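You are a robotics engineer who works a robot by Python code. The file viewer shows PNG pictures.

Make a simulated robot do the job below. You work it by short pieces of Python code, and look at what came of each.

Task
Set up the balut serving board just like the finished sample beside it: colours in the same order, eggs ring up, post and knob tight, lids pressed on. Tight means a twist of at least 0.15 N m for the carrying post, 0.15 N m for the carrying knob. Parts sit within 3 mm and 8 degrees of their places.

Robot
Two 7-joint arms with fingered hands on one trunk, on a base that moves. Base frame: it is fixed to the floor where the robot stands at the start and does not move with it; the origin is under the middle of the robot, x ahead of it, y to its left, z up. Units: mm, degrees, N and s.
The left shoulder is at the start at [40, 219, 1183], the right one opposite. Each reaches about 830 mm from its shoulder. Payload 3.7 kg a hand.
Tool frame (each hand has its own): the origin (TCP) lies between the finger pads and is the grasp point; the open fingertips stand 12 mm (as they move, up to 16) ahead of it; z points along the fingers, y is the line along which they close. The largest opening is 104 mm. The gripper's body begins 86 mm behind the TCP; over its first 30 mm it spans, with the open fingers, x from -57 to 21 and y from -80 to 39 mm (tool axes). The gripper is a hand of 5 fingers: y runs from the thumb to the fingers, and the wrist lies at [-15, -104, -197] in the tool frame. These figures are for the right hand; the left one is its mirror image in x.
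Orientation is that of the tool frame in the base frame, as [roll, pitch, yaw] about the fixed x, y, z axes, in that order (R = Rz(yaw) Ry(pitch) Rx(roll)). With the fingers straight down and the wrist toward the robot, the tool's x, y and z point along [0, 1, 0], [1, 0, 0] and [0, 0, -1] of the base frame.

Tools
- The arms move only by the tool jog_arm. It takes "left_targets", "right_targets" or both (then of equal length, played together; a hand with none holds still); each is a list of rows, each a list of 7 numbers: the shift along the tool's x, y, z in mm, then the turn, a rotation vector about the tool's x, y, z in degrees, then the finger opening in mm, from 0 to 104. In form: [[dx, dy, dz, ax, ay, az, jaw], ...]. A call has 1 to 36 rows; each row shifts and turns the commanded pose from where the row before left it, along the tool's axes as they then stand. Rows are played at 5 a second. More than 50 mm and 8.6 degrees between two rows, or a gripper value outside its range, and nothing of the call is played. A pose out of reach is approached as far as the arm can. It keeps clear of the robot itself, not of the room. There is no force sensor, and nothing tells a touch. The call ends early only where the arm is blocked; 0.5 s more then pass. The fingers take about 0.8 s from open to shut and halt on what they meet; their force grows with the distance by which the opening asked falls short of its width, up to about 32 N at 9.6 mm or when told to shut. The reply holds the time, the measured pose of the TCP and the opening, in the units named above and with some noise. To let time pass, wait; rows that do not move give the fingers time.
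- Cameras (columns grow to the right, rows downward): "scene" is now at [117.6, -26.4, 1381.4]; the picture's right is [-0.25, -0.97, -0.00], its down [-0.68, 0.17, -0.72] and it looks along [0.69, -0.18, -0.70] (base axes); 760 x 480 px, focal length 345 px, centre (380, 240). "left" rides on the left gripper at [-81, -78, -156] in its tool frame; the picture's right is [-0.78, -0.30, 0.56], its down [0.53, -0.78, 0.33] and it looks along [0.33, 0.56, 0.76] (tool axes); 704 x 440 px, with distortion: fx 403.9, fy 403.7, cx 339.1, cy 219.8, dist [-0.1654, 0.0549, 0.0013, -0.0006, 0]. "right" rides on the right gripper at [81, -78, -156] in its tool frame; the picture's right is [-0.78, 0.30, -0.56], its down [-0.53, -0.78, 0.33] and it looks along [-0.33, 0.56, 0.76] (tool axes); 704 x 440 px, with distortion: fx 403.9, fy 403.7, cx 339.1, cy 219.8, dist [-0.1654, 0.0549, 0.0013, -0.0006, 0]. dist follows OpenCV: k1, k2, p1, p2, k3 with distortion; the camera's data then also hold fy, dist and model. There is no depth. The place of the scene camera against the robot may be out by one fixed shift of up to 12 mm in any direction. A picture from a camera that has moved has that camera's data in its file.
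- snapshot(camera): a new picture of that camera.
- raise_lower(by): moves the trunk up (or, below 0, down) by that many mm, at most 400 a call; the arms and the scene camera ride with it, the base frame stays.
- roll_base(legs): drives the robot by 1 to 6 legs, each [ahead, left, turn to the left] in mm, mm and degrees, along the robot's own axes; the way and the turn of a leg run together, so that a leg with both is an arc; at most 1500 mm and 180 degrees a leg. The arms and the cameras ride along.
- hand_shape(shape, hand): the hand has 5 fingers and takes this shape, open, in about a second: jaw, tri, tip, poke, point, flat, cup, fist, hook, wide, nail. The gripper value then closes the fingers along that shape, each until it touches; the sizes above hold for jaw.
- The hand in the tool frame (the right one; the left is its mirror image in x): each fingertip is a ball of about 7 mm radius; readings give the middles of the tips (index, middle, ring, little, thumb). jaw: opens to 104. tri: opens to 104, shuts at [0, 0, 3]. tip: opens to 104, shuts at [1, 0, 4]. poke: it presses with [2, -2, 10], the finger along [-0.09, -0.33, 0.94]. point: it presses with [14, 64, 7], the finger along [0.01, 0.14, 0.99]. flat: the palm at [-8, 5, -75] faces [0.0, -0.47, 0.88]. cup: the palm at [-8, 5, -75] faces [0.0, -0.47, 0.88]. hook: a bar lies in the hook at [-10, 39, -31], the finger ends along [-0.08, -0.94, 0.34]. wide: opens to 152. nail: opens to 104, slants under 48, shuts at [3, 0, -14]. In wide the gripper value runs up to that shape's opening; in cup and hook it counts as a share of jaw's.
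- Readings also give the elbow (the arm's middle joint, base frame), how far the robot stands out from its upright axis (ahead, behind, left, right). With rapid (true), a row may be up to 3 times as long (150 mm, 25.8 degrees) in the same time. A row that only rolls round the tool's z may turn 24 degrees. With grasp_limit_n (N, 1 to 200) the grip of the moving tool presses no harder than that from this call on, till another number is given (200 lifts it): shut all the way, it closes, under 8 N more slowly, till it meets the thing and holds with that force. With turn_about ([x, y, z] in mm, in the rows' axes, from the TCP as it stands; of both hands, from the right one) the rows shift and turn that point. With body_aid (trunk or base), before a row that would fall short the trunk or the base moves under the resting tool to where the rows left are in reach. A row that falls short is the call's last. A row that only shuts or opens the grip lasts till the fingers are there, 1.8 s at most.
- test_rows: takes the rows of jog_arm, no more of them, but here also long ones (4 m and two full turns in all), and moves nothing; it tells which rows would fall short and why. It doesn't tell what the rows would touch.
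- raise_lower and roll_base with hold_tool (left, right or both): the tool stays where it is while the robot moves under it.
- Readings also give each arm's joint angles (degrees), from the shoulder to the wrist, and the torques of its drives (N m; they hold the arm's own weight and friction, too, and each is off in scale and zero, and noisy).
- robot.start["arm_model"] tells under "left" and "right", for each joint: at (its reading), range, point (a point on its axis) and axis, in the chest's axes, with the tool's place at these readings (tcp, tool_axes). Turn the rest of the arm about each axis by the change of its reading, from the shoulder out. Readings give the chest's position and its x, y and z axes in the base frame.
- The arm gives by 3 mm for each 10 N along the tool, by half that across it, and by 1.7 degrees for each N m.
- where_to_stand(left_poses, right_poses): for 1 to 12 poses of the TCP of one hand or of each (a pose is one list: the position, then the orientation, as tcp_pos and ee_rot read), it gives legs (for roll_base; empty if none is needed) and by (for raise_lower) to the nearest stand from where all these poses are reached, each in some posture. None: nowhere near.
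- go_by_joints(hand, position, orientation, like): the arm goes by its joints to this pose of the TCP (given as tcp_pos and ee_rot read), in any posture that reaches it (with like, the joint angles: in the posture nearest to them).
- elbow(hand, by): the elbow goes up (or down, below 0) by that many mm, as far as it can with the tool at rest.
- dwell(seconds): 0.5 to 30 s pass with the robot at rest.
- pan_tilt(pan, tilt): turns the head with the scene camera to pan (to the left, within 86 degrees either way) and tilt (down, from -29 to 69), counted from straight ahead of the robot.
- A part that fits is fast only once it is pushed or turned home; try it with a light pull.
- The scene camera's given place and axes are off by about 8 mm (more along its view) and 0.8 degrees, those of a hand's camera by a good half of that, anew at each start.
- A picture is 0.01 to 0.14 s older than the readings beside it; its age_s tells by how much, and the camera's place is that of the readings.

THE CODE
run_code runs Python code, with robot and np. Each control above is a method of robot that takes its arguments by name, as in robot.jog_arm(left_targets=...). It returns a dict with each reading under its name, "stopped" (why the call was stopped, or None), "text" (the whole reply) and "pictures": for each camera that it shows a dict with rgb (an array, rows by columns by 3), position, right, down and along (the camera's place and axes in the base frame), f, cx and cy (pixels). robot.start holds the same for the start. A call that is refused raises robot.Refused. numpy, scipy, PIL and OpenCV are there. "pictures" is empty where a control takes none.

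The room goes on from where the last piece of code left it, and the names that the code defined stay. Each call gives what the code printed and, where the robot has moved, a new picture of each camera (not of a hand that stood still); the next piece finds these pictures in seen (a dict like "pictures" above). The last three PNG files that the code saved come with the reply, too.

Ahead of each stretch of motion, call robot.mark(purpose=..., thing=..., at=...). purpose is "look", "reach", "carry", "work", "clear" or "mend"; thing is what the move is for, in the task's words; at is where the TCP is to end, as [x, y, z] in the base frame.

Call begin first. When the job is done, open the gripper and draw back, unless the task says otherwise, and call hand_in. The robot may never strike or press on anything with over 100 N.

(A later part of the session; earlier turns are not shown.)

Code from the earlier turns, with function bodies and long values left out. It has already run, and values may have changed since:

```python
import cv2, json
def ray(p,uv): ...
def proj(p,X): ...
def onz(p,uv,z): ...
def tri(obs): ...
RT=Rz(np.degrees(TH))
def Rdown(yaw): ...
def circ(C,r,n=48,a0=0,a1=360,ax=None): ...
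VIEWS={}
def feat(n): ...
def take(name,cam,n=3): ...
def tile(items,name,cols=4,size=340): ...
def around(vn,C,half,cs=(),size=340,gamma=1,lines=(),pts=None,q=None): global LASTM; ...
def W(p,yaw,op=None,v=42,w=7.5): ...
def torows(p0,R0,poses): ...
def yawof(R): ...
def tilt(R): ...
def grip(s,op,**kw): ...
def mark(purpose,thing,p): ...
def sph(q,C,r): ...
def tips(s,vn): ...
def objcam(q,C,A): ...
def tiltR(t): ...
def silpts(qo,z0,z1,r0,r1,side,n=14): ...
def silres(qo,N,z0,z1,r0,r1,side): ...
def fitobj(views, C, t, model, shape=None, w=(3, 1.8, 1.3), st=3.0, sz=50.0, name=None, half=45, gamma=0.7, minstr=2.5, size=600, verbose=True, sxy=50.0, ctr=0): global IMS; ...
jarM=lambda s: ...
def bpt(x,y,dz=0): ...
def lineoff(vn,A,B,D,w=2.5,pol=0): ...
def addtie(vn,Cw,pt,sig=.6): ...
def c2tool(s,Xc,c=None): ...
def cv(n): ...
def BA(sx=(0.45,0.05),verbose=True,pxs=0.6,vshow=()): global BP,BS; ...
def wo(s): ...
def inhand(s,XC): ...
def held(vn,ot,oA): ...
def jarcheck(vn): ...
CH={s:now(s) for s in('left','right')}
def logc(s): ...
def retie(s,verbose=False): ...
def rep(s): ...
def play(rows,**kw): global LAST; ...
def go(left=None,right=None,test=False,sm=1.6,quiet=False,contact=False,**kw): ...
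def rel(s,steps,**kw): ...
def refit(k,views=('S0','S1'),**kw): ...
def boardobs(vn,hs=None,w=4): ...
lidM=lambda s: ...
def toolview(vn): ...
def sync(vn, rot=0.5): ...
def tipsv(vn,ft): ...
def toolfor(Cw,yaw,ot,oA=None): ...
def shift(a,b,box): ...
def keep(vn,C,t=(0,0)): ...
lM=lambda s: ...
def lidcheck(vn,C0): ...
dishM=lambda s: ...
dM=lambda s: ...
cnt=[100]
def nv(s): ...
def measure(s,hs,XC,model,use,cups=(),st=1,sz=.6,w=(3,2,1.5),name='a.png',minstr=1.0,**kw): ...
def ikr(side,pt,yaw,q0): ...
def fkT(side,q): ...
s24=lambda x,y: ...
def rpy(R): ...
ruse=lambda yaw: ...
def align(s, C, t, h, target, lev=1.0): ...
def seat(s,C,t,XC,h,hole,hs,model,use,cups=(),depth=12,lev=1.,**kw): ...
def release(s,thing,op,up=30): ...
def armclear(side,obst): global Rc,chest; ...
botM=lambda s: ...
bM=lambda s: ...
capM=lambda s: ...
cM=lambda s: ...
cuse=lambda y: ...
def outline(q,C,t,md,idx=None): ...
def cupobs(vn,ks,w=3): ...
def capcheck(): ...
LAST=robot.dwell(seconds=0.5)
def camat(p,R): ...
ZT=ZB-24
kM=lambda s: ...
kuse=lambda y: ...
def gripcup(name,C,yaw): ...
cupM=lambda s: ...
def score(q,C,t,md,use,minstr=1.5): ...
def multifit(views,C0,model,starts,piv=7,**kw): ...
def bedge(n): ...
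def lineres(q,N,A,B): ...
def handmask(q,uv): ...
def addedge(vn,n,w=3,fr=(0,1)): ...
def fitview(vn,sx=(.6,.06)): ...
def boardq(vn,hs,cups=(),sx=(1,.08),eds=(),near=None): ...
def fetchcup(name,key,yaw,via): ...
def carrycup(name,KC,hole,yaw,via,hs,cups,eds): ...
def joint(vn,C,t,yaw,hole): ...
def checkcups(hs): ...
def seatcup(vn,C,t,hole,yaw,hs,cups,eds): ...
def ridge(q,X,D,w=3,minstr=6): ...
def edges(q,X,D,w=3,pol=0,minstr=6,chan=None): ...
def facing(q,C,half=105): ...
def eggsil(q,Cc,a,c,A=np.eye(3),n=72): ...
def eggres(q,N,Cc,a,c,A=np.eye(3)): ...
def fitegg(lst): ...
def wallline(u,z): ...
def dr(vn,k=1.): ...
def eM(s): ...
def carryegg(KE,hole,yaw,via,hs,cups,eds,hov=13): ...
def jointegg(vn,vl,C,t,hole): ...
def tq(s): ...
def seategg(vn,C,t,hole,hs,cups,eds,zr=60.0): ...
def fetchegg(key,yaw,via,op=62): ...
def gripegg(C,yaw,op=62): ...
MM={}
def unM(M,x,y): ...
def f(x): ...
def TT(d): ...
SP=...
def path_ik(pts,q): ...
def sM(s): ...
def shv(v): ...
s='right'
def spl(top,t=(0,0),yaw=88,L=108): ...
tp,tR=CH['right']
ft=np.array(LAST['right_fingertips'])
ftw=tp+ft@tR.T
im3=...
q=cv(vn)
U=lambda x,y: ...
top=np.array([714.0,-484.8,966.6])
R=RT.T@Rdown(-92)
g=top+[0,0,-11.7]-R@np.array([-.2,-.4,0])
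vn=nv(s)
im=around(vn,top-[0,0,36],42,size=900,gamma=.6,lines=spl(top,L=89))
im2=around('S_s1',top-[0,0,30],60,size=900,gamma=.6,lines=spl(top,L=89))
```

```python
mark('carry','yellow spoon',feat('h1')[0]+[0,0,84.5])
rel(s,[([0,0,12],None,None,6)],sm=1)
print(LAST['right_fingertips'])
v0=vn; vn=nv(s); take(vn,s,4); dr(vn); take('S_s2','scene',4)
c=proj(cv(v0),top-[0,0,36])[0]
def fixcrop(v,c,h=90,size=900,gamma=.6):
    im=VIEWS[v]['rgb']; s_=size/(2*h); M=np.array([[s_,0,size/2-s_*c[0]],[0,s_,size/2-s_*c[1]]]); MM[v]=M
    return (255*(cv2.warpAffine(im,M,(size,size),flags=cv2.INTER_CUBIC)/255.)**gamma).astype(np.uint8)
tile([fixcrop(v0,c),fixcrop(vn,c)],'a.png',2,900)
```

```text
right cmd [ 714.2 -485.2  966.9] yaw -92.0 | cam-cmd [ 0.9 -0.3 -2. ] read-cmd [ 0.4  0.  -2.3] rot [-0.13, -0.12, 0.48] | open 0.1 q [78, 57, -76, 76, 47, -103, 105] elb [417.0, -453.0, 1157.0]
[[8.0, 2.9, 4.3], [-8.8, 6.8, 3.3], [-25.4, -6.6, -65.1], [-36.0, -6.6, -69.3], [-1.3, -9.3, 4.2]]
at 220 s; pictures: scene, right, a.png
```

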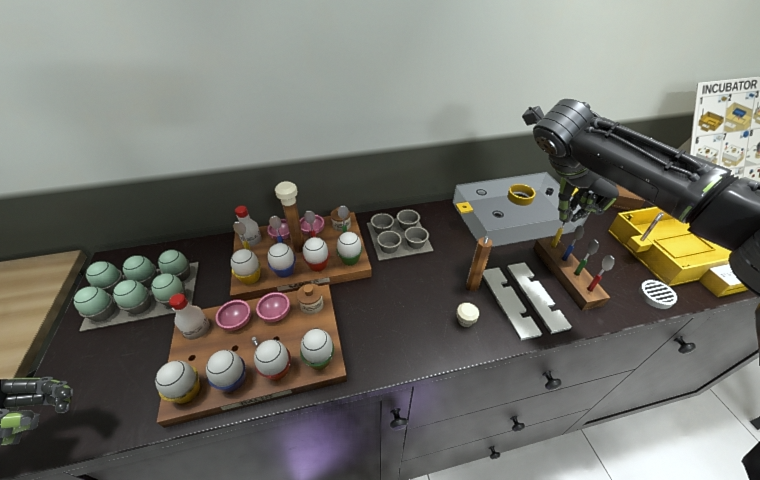

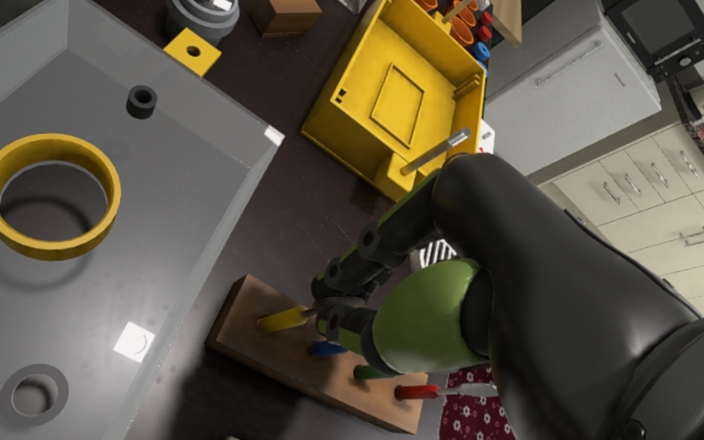

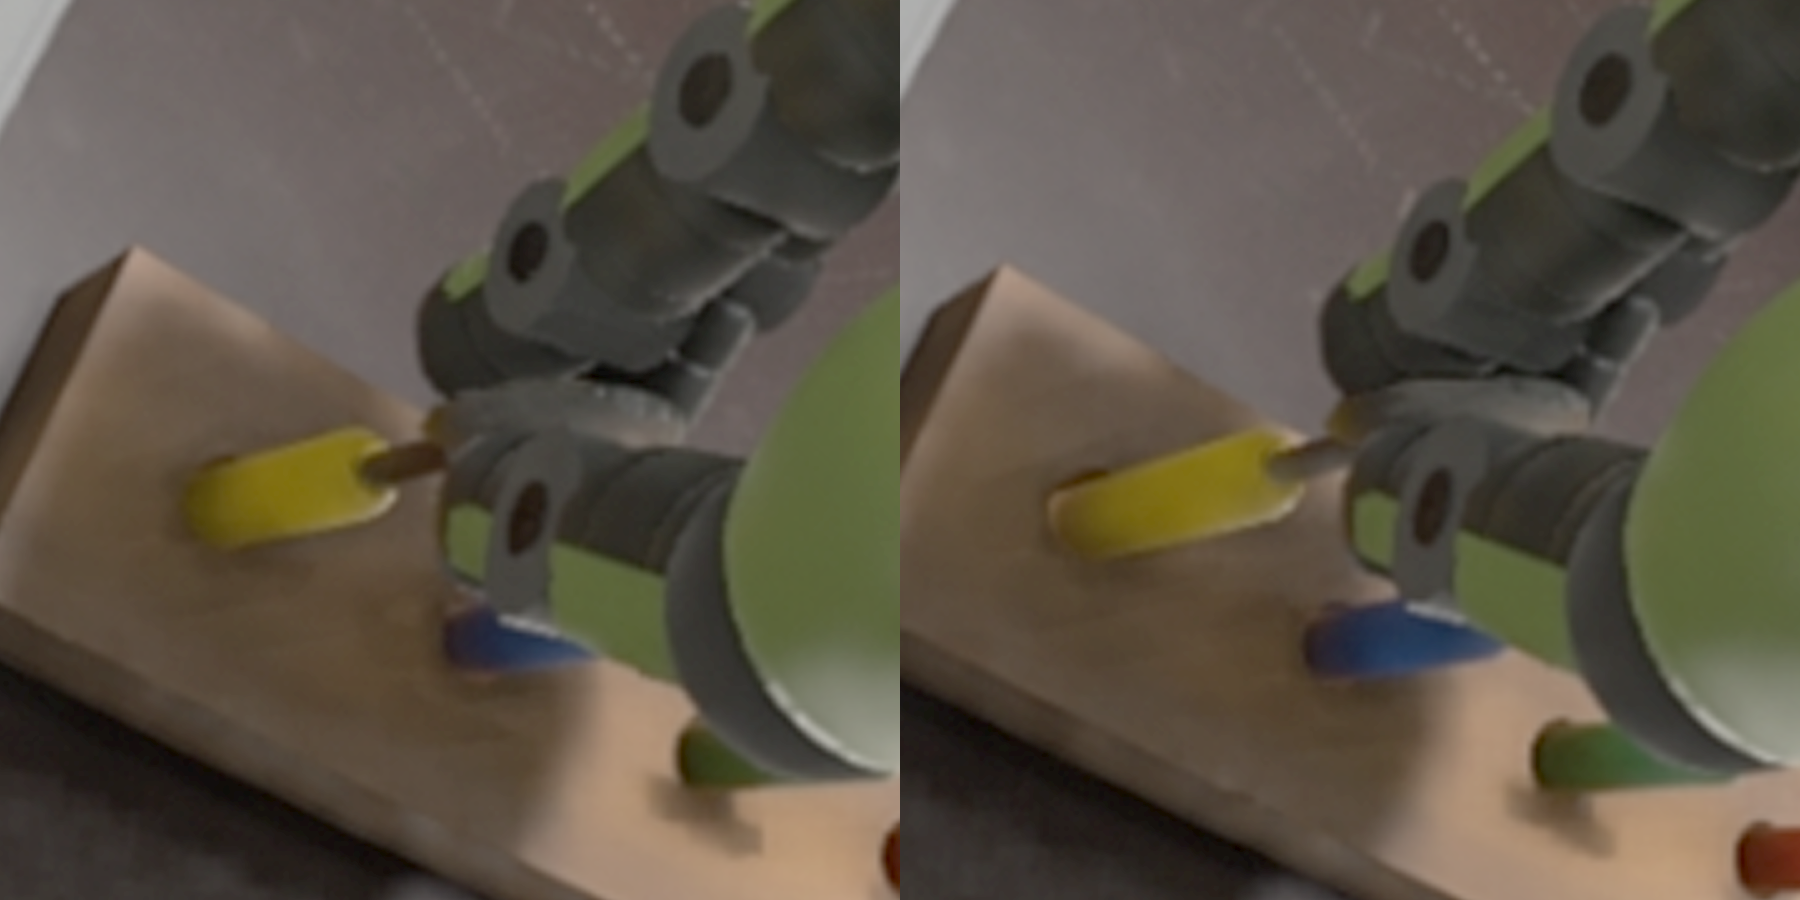

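```python
H=feat('h1')[0]; p0,R0_=CH[s]; yw=-12
w=[W(p0+[0,0,16],R0_,v=10),W(p0+[0,0,38],R0_,v=20),W([728,-400,1012],-76,v=34),W([730,-270,1014],-55),W([652,-70,1014],-24),W([641,0,1012],-16),W(H+[0,-25,133],yw),W(H+[0,0,122],yw,v=22),W(H+[0,0,108],yw,v=12)]
go(right=w+[W(H+[0,0,84],yw,v=12)],test=True)
```

```text
26 rows every row is in reach
right fingertips at the last pose, as now bent (base frame): [[678.0, 110.0, 955.0], [675.0, 93.0, 955.0], [656.0, 83.0, 1023.0], [652.0, 72.0, 1029.0], [663.0, 106.0, 955.0]]
at 220 s; pictures: scene
```

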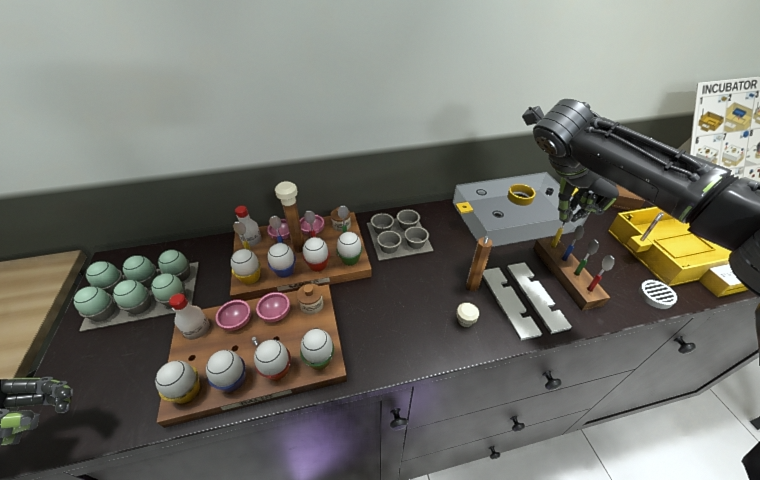

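```python
go(right=w,sm=2); print(LAST['right_fingertips'])
vn=nv(s); take(vn,s,4); boardq(vn,['h2'],['d1','kY','kB'],eds=['front','left']); sync(vn)
vl=nv('left'); take(vl,'left',4); boardq(vl,['h2','h3'],['d1','d2'],eds=['left'])
tp,tR=CH[s]; top=tp+[0,0,11.7]
im=around(vn,H+[0,0,55],48,[feat('h1')],size=900,gamma=.7,lines=spl(top,yaw=0,L=108)); MM[vn]=LASTM.copy()
im2=around(vl,H+[0,0,55],70,[feat('h1')],size=900,gamma=.7,lines=spl(top,yaw=0,L=108)); MM[vl]=LASTM.copy()
tile([im,im2],'a.png',2,900)
```

```text
right cmd [640.9 228.6 982.9] yaw -12.0 | cam-cmd [-0.9  0.6  1. ] read-cmd [-0.8 -1.3  1.1] rot [0.39, 0.09, 0.02] | open 0.1 q [91, -22, -92, 69, 55, -96, 102] elb [515.0, -66.0, 1194.0]
[[8.4, 4.2, 5.4], [-8.8, 6.8, 3.3], [-24.9, -3.6, -66.2], [-36.9, -5.5, -70.9], [-0.1, -8.2, 4.1]]
 view R163 [ 0.35 -1.24 -0.09] [-0.02  0.   -0.05] n 109 med 0.11
 sync [-0.02 -0.24  1.07] [ 0.38  0.09 -0.03]
 view L164 [ 0.55  2.02 -1.18] [ 0.05 -0.01  0.05] n 123 med 0.09
at 226 s; pictures: scene, right, a.png
```

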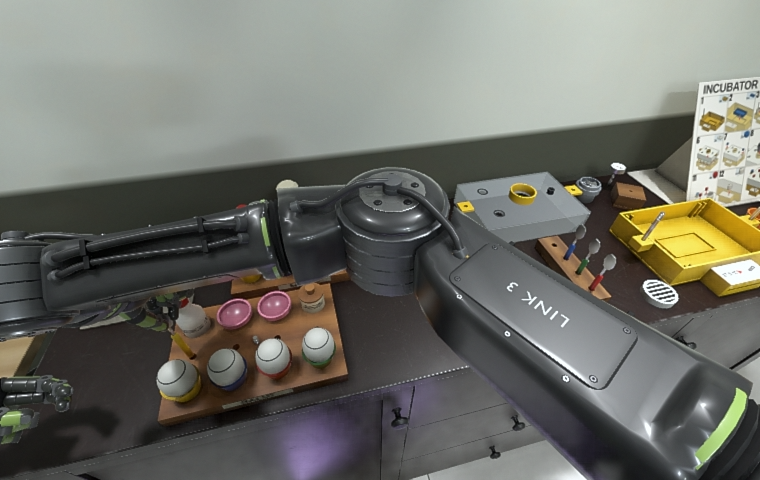

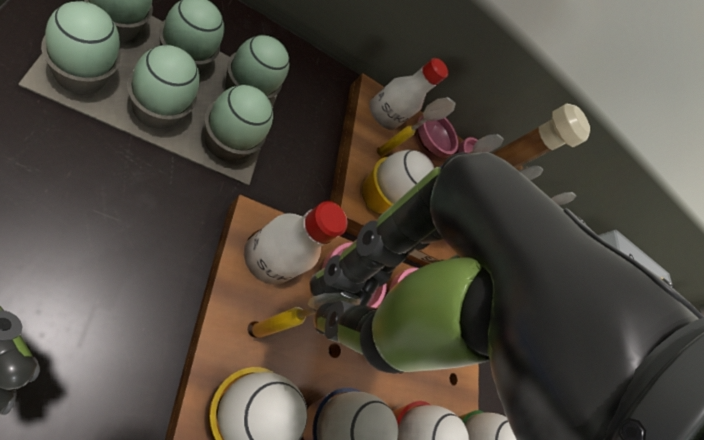

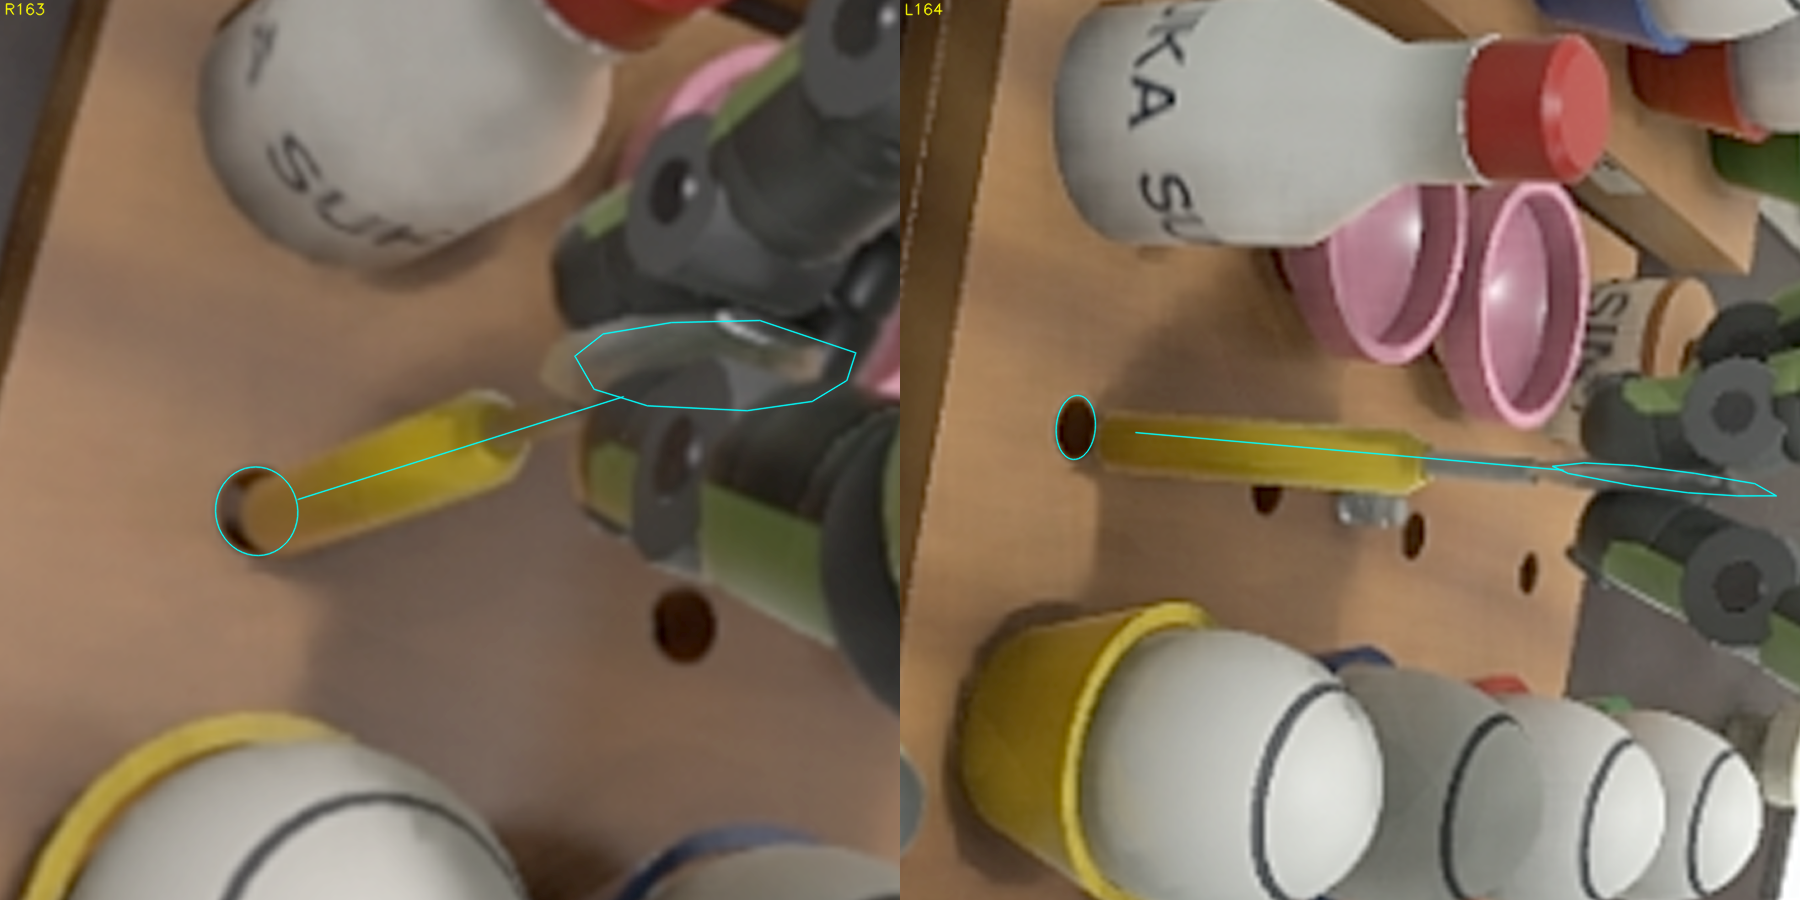

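```python
def spM(s): return [('s',4,52,4.3,4.8,1,0),('s',4,52,4.3,4.8,-1,0),('s',65,77,1.95,1.95,1,0),('s',65,77,1.95,1.95,-1,0),('c',.3,4.2,0)]
f0=tri([(cv(vn),unM(MM[vn],280,513)),(cv(vl),unM(MM[vl],210,441))]); print(f0)
h0=tri([(cv(vn),unM(MM[vn],500,429)),(cv(vl),unM(MM[vl],526,466))]); print(h0)
foot=f0[0]; a=(h0[0]-foot); t0=np.degrees(a[:2]/a[2]); print(t0)
def spfit(vn,vl,foot,t0,w=(3,2,1.3),tip=True):
    q,ql=cv(vn),cv(vl)
    u1=[(0,),(1,)]+([(4,)+facing(q,foot,75)] if tip else []); u2=[(0,),(1,),(2,),(3,)]+([(4,)+facing(ql,foot,65)] if tip else [])
    return fitobj([(q,u1),(ql,u2)],foot,t0,spM,st=5,sz=2,half=55,ctr=45,w=w,minstr=1.5,name='a.png',size=900)[:2]
foot,t=spfit(vn,vl,foot,t0); print('foot-hole',foot-H)
def onaxis(q,uv,C,t):
    o,d=ray(q,uv); a=tiltR(t)[:,2]; x=np.linalg.lstsq(np.c_[a,-d],o-C,rcond=None)[0]; return x[0]
print([onaxis(cv(vl),unM(MM[vl],x,y),foot,t) for x,y in[(526,466),(637,472),(845,488)]])
```

```text
(array([639.3, 228.5, 882.8]), [0.4, 0.4])
(array([639.9, 230.4, 944.6]), [0.6, 0.6])
[0.5 1.8]
 C [639.21 229.36 882.29] lean [0.51 1.24] shape [] sd [0.13 0.21 0.3  0.16 0.57] n 113 med 0.27
foot-hole [-1.7  0.7  7.4]
[np.float64(62.277617437549935), np.float64(80.58178627702476), np.float64(111.68945367975273)]
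at 226 s; pictures: a.png
```

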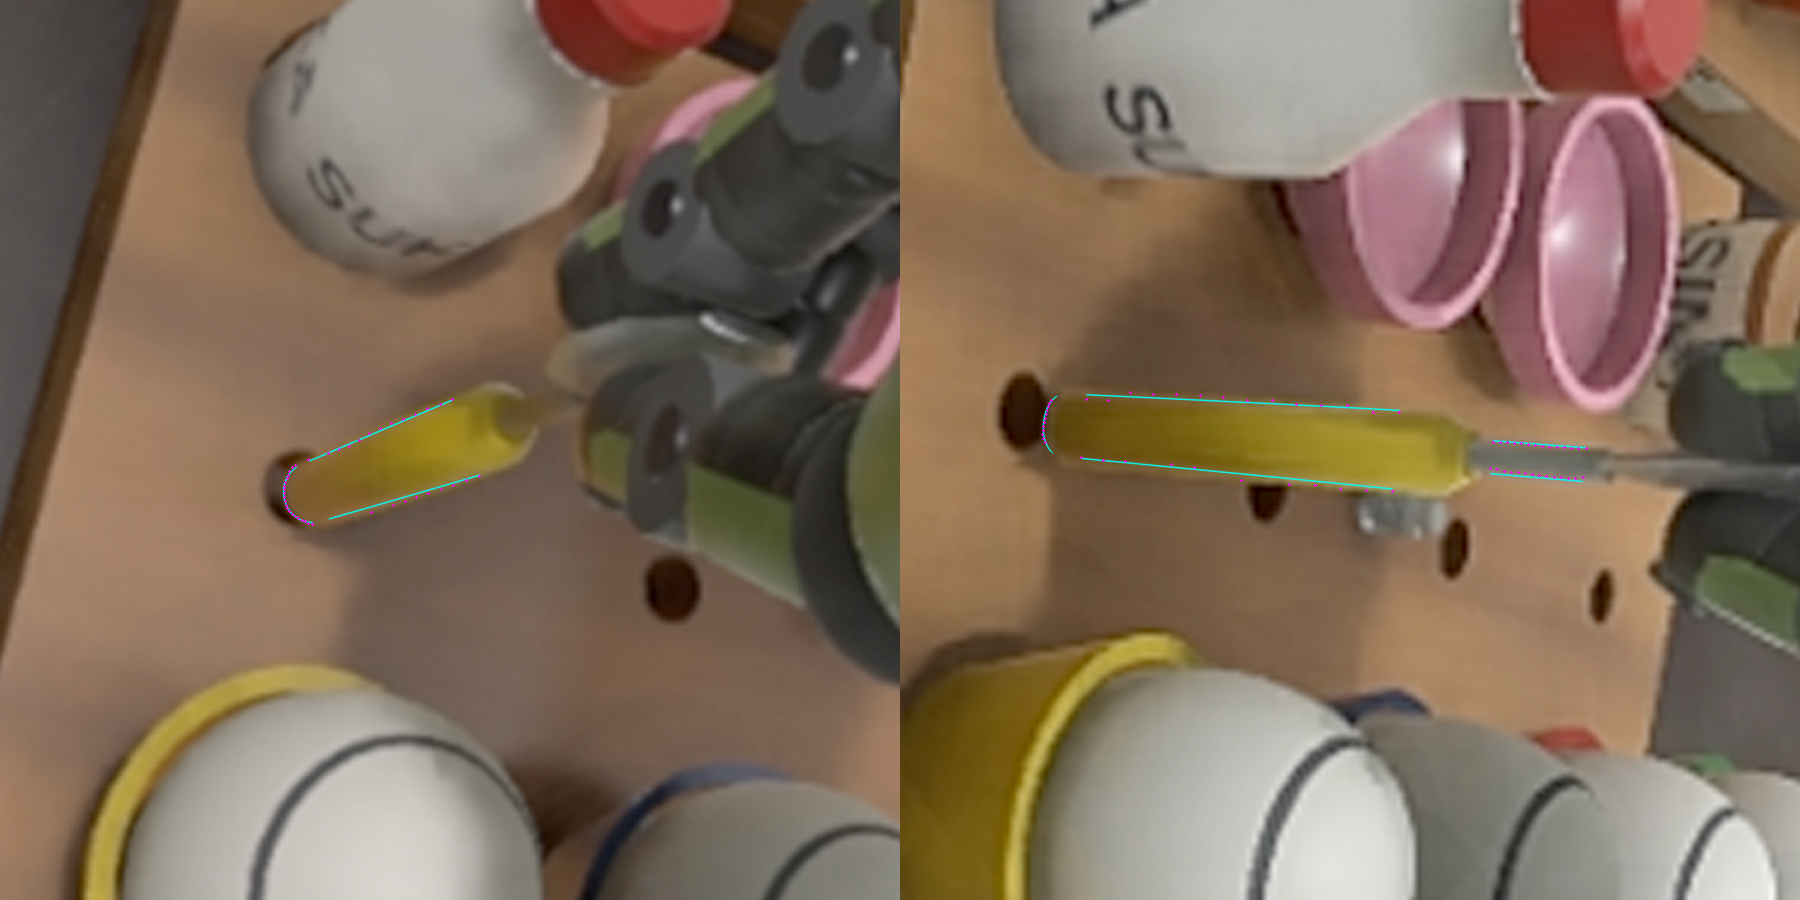

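```python
top=foot+tiltR(t)@[0,0,111.4]; print(top,CH[s][1].T@(top-CH[s][0]))
def lens(top,t,yaw):
    A=tiltR(t); e=A@np.array([np.sin(np.radians(yaw)),-np.cos(np.radians(yaw)),0]); n=np.cross(A[:,2],e); a=A[:,2]; th=np.linspace(0,2*np.pi,40)
    return [top-a*z+np.outer(np.cos(th),e)*r+np.outer(np.sin(th),n)*r*.23 for z,r in[(0,5),(7,9.3),(15,11.3),(23,9.5)]]
ims=[around(vn,top-[0,0,12],20,size=500,gamma=.6)]+[around(vn,top-[0,0,12],20,size=500,gamma=.6,lines=lens(top,t,y)) for y in(-10,0,10)]
ims+=[around(vl,top-[0,0,15],22,size=500,gamma=.6)]+[around(vl,top-[0,0,15],22,size=500,gamma=.6,lines=lens(top,t,y)) for y in(-10,0,10)]
tile(ims,'a.png',4,500)
```

```text
[640.2 231.8 993.7] [ 3.2 -1.4 -9.7]
at 226 s; pictures: a.png
```

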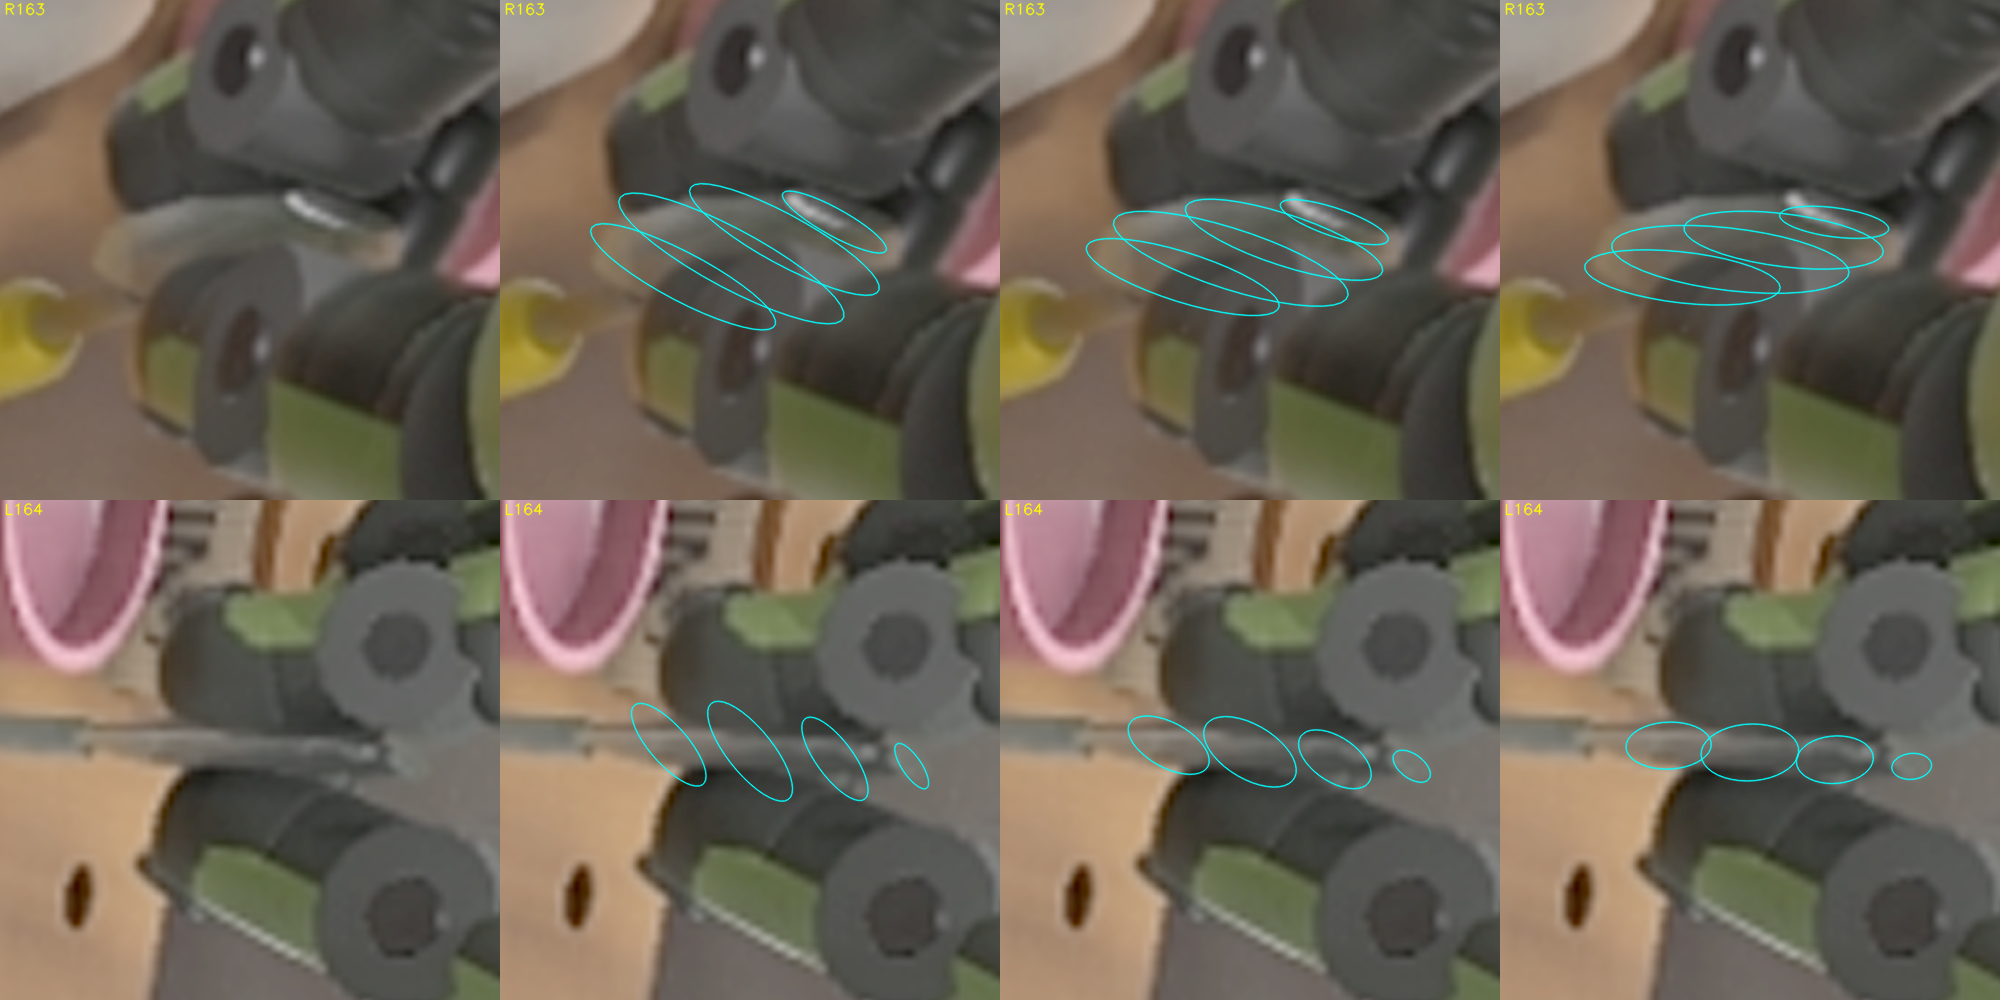

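```python
KS=keep(vn,foot,t); p,R=align(s,foot,t,0,H,.5); print(tq(s))
go(right=[W(p+[0,0,3],R,v=3,w=2),W(p+[0,0,-4],R,v=3.5)],sm=1,contact=True); print(tq(s))
vn=nv(s); take(vn,s,3); boardq(vn,['h2'],['d1','kY','kB'],eds=['front','left'])
vl=nv('left'); take(vl,'left',3); boardq(vl,['h2','h3'],['d1','d2'],eds=['left'])
f0,t0=held(vn,*inhand(s,KS)); print('exp',f0-H,t0)
def spdraw(f,t): 
    A=tiltR(t); return [circ(f+A@[0,0,62.2],2.6,24)[0],circ(f+A@[0,0,80.6],2,24)[0],np.array([f,f+A@[0,0,111.4]])]
tile([around(vn,H+[0,0,35],40,[feat('h1')],size=800,gamma=.7,lines=spdraw(f0,t0)),around(vl,H+[0,0,45],60,[feat('h1')],size=800,gamma=.7,lines=spdraw(f0,t0))],'a.png',2,800)
```

```text
[13.96, 1.78, 3.94, 0.06, -0.82, -0.22, 0.26]
right cmd [642.2 226.6 972.5] yaw -12.0 | cam-cmd [-1.  -0.1 -0.7] read-cmd [-0.8 -0.2 -0.7] rot [-0.25, -0.28, -0.08] | open 0.1 q [90, -21, -93, 70, 54, -95, 103] elb [520.0, -65.0, 1186.0]
[14.36, 0.44, 4.6, 0.26, -0.78, -0.17, 0.17]
 view R165 [ 0.09 -0.26  0.28] [ 0.01 -0.    0.02] n 95 med 0.09
 view L166 [ 0.52  2.   -1.2 ] [ 0.05 -0.01  0.05] n 117 med 0.10
exp [ 0.3 -0.6 -4.3] [-0.1  1. ]
at 227 s; pictures: scene, right, a.png
```

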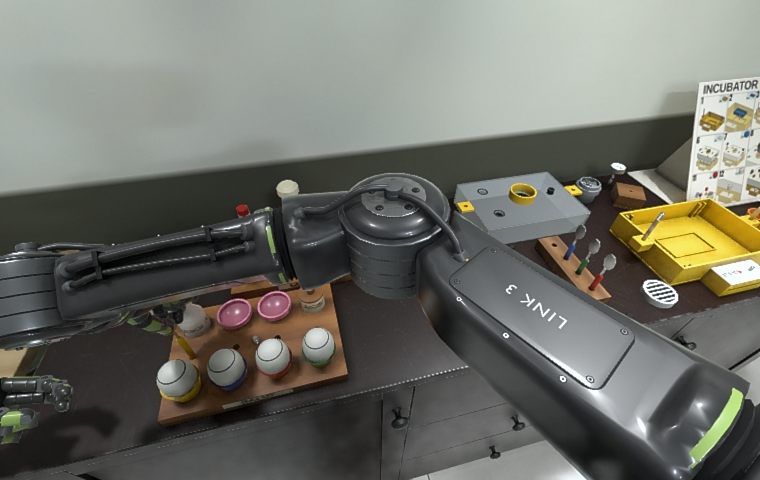

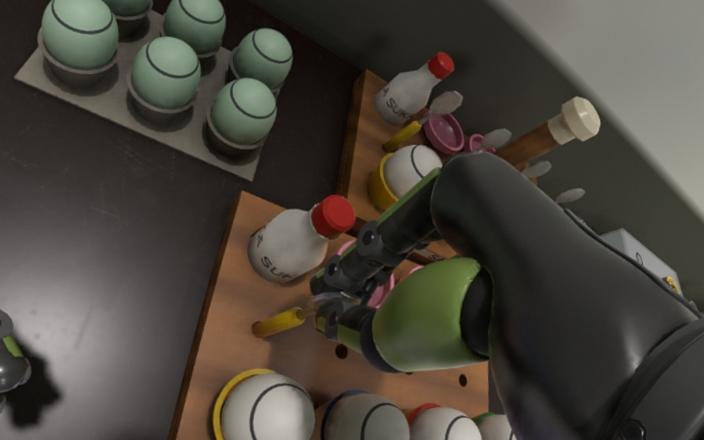

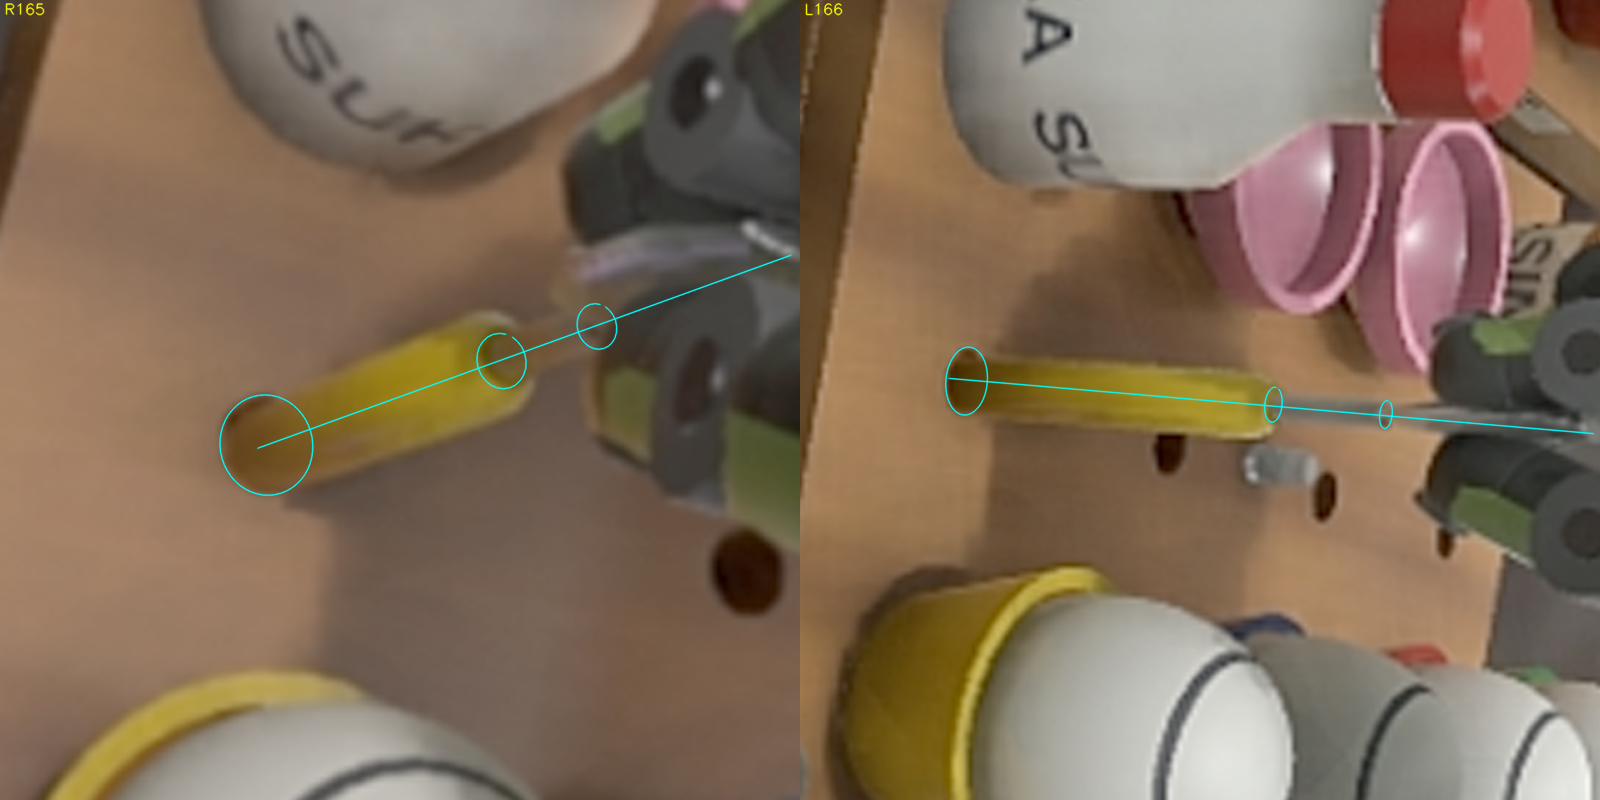

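```python
rel(s,[([-.1,-.2,-10.9],None,None,4)],sm=1,contact=True); print(tq(s))
vn=nv(s); take(vn,s,3); boardq(vn,['h2'],['d1','kY','kB'],eds=['front','left'])
vl=nv('left'); take(vl,'left',3); boardq(vl,['h2','h3'],['d1','d2'],eds=['left'])
f0,t0=held(vn,*inhand(s,KS)); print('exp',f0-H,t0)
tile([around(vn,H+[0,0,35],40,[feat('h1')],size=800,gamma=.7,lines=spdraw(f0,t0)),around(vl,H+[0,0,45],60,[feat('h1')],size=800,gamma=.7,lines=spdraw(f0,t0))],'a.png',2,800)
```

```text
right cmd [642.1 226.4 961.6] yaw -12.0 | cam-cmd [-0.5 -0.5 -0.1] read-cmd [-0.3 -0.7  0.7] rot [-0.2, -0.27, -0.06] | open 0.1 q [88, -21, -94, 70, 53, -94, 103] elb [519.0, -68.0, 1177.0]
[14.14, 1.44, 4.03, 0.54, -0.7, -0.19, 0.21]
 view R167 [-0.26 -0.38  0.49] [ 0.01  0.01 -0.01] n 90 med 0.09
 view L168 [ 0.52  2.1  -1.22] [ 0.05 -0.01  0.05] n 115 med 0.10
exp [  0.2  -1.2 -14.4] [-0.  1.]
at 228 s; pictures: scene, right, a.png
```

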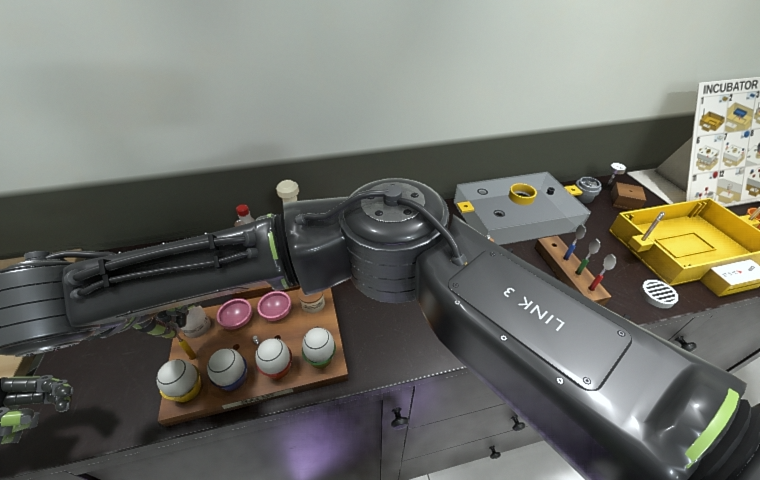

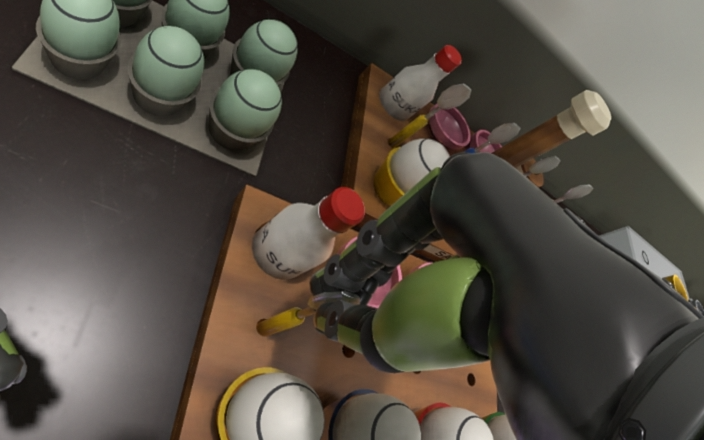

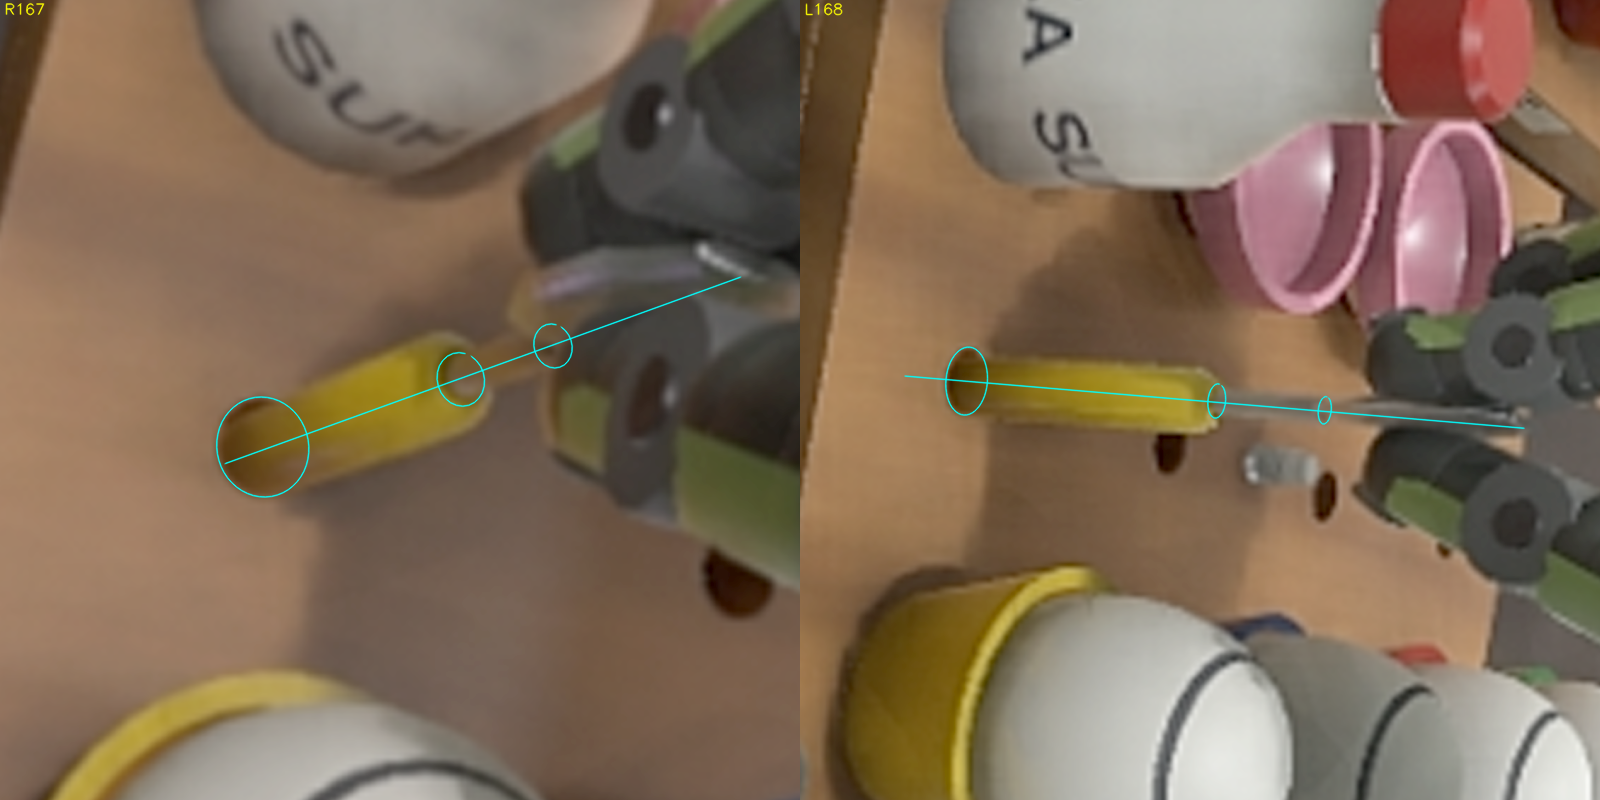

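```python
SP={'Y':np.array([715.4,-485.3,964.3]),'B':np.array([675.4,-484.,964.3]),'G':np.array([635.4,-482.6,964.3]),'R':np.array([595.5,-481.2,964.3])}
def relspoon(name):
    s='right'; p0,R0_=CH[s]; mark('clear',name,p0+[0,0,30])
    go(right=[W(p0+[0,0,-.4],R0_,8,v=1),W(p0+[0,0,-.4],R0_,24),W(p0+[0,0,30],R0_,26,v=18)],quiet=True,sm=1)
def fetchspoon(k,name,via):
    s='right'; R=RT.T@Rdown(-92); g=SP[k]+[0,0,-11.2]-R@np.array([-.3,-.5,0]); p0,R0_=CH[s]
    mark('reach',name,g)
    w=[W(p0+[0,0,14],R0_,26)]+via+[W(g+[-3,18,52],-90,26),W(g+[0,0,32],R,26,v=20),W(g,R,24,v=11)]
    go(right=w,test=True); go(right=w,sm=1.8)
    vn=nv(s); take(vn,s,4); dr(vn); top=SP[k]
    im=around(vn,top-[0,0,36],42,[(top-[0,0,89],5.65)],size=900,gamma=.6,lines=spl(top,L=89)+[circ(top-[0,0,49],2.6)[0]]); MM[vn]=LASTM.copy()
    vl=nv('left'); take(vl,'left',3); boardq(vl,['h3'] if len(SPN)<3 else [],['d1','d2'],eds=['left'])
    im2=around(vl,feat(SPN[-1])[0]+[0,0,45],65,[feat(h) for h in SPN],size=900,gamma=.7,lines=sum([spdraw(feat(h)[0]-[0,0,15.1],(0,0)) for h in SPN],[]))
    tile([im,im2],'a.png',2,900); return vn,vl
SPN=['h1']
relspoon('yellow spoon')
vn,vl=fetchspoon('B','blue spoon',[W([640,150,1014],-14),W([635,-60,1018],-26),W([650,-300,1018],-58)])
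```

```text
24 rows every row is in reach
right fingertips at the last pose, as now bent (base frame): [[579.0, -625.0, 950.0], [562.0, -621.0, 950.0], [551.0, -591.0, 1010.0], [541.0, -587.0, 1016.0], [579.0, -583.0, 951.0]]
right cmd [ 675.7 -484.5  953.1] yaw -92.0 | cam-cmd [ 1.8 -1.1  0.7] read-cmd [ 1.7 -1.   2. ] rot [0.08, -0.14, 0.42] | open 24.3 q [98, 63, -107, 87, 61, -96, 115] elb [388.0, -473.0, 1202.0]
 view L170 [ 0.72  1.16 -1.  ] [ 0.05 -0.    0.04] n 115 med 0.09
at 236 s; pictures: scene, right, a.png
```

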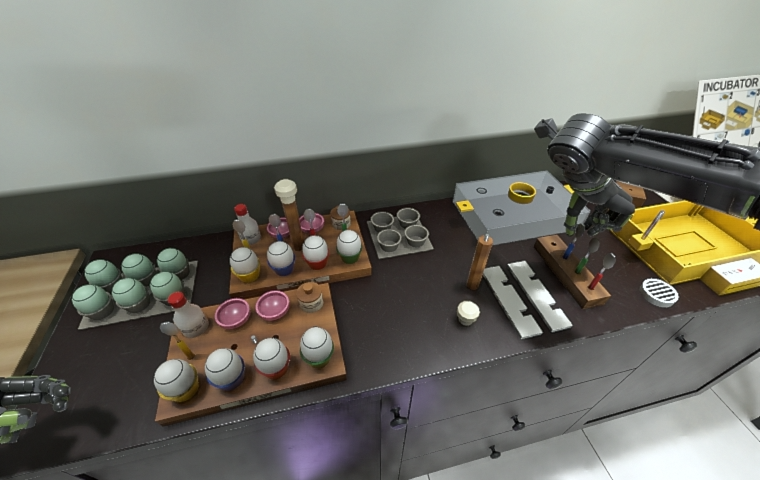

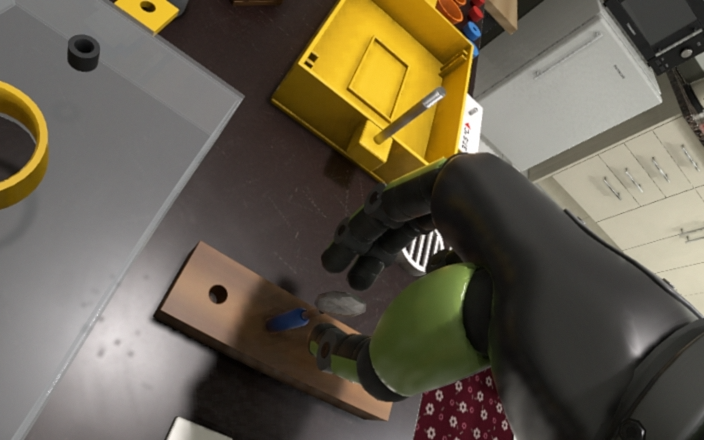

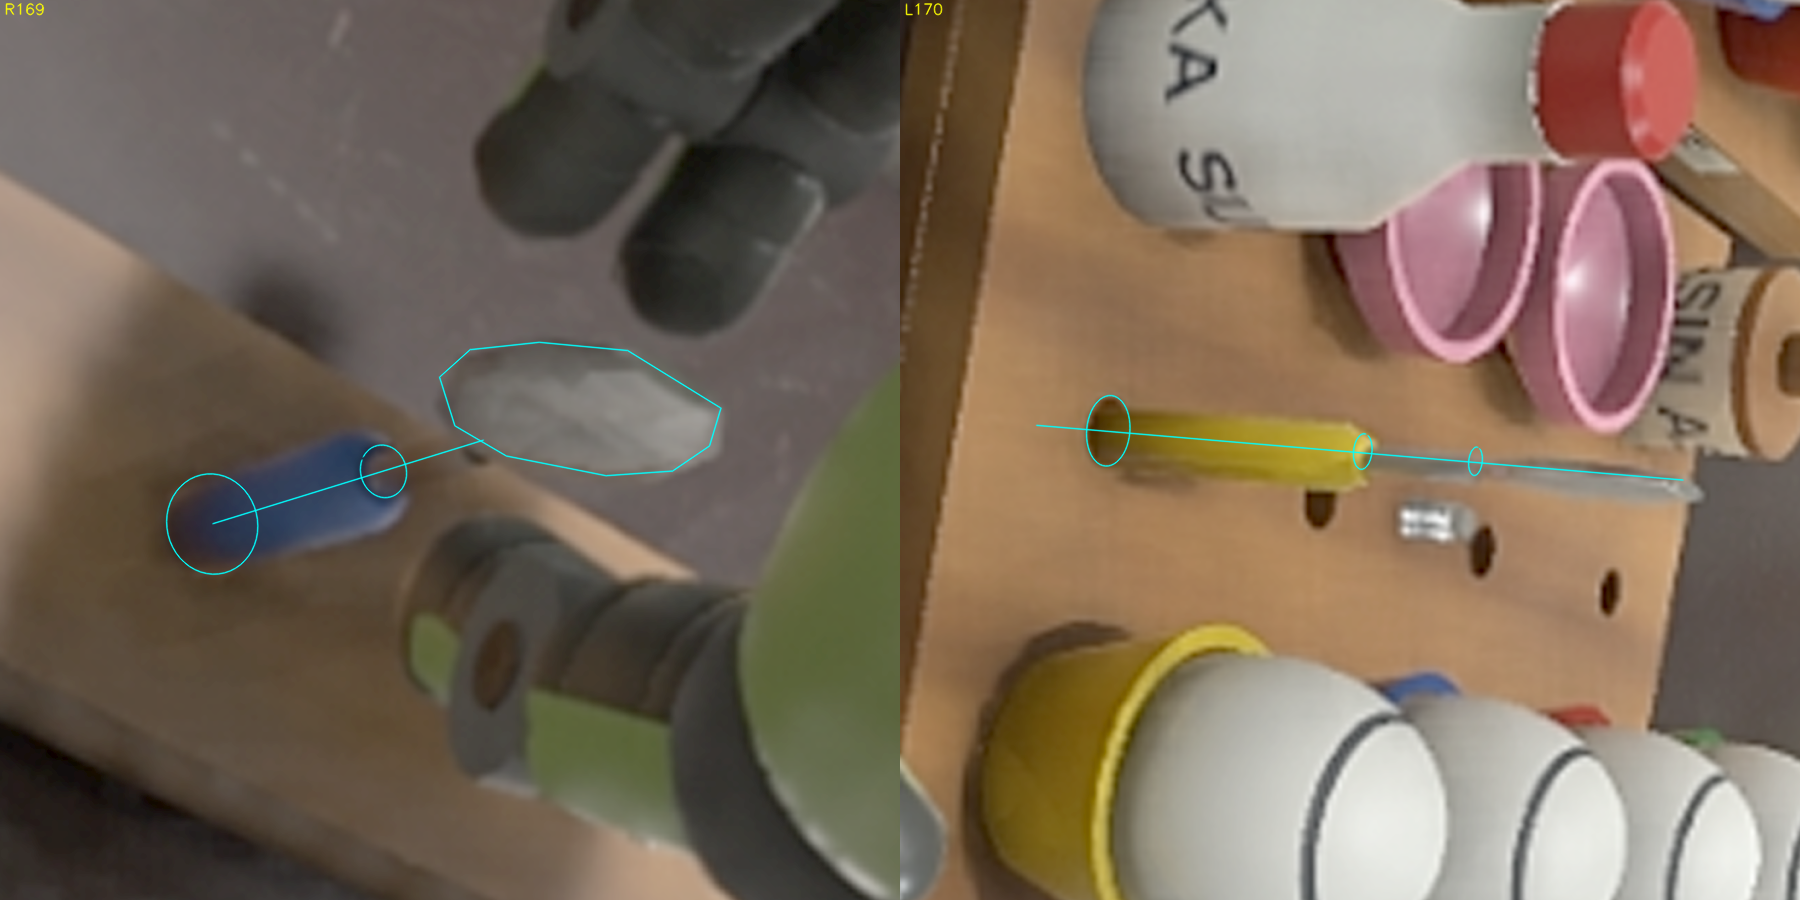

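```python
def pinch(k):
    s='right'; v0='R%d'%(cnt[0]-1); grip(s,0,grasp_limit_n=8)
    vn=nv(s); take(vn,s,4); dr(vn); top=SP[k]
    ims=[around(vn,top-[0,0,25],32,size=600,gamma=.6)]+[around(vn,top-[0,0,25],32,size=600,gamma=.6,lines=lens(top,(0,0),y)+[circ(top-[0,0,49],2.6)[0]]) for y in(88,98)]
    tile(ims,'a.png',3,600); return vn
vn=pinch('B')
```

```text
right opening 0.1 tips [[9.6, 5.4, 3.8], [-8.4, 6.3, 3.9], [0.2, -9.1, 3.0]]
at 238 s; pictures: scene, right, a.png
```

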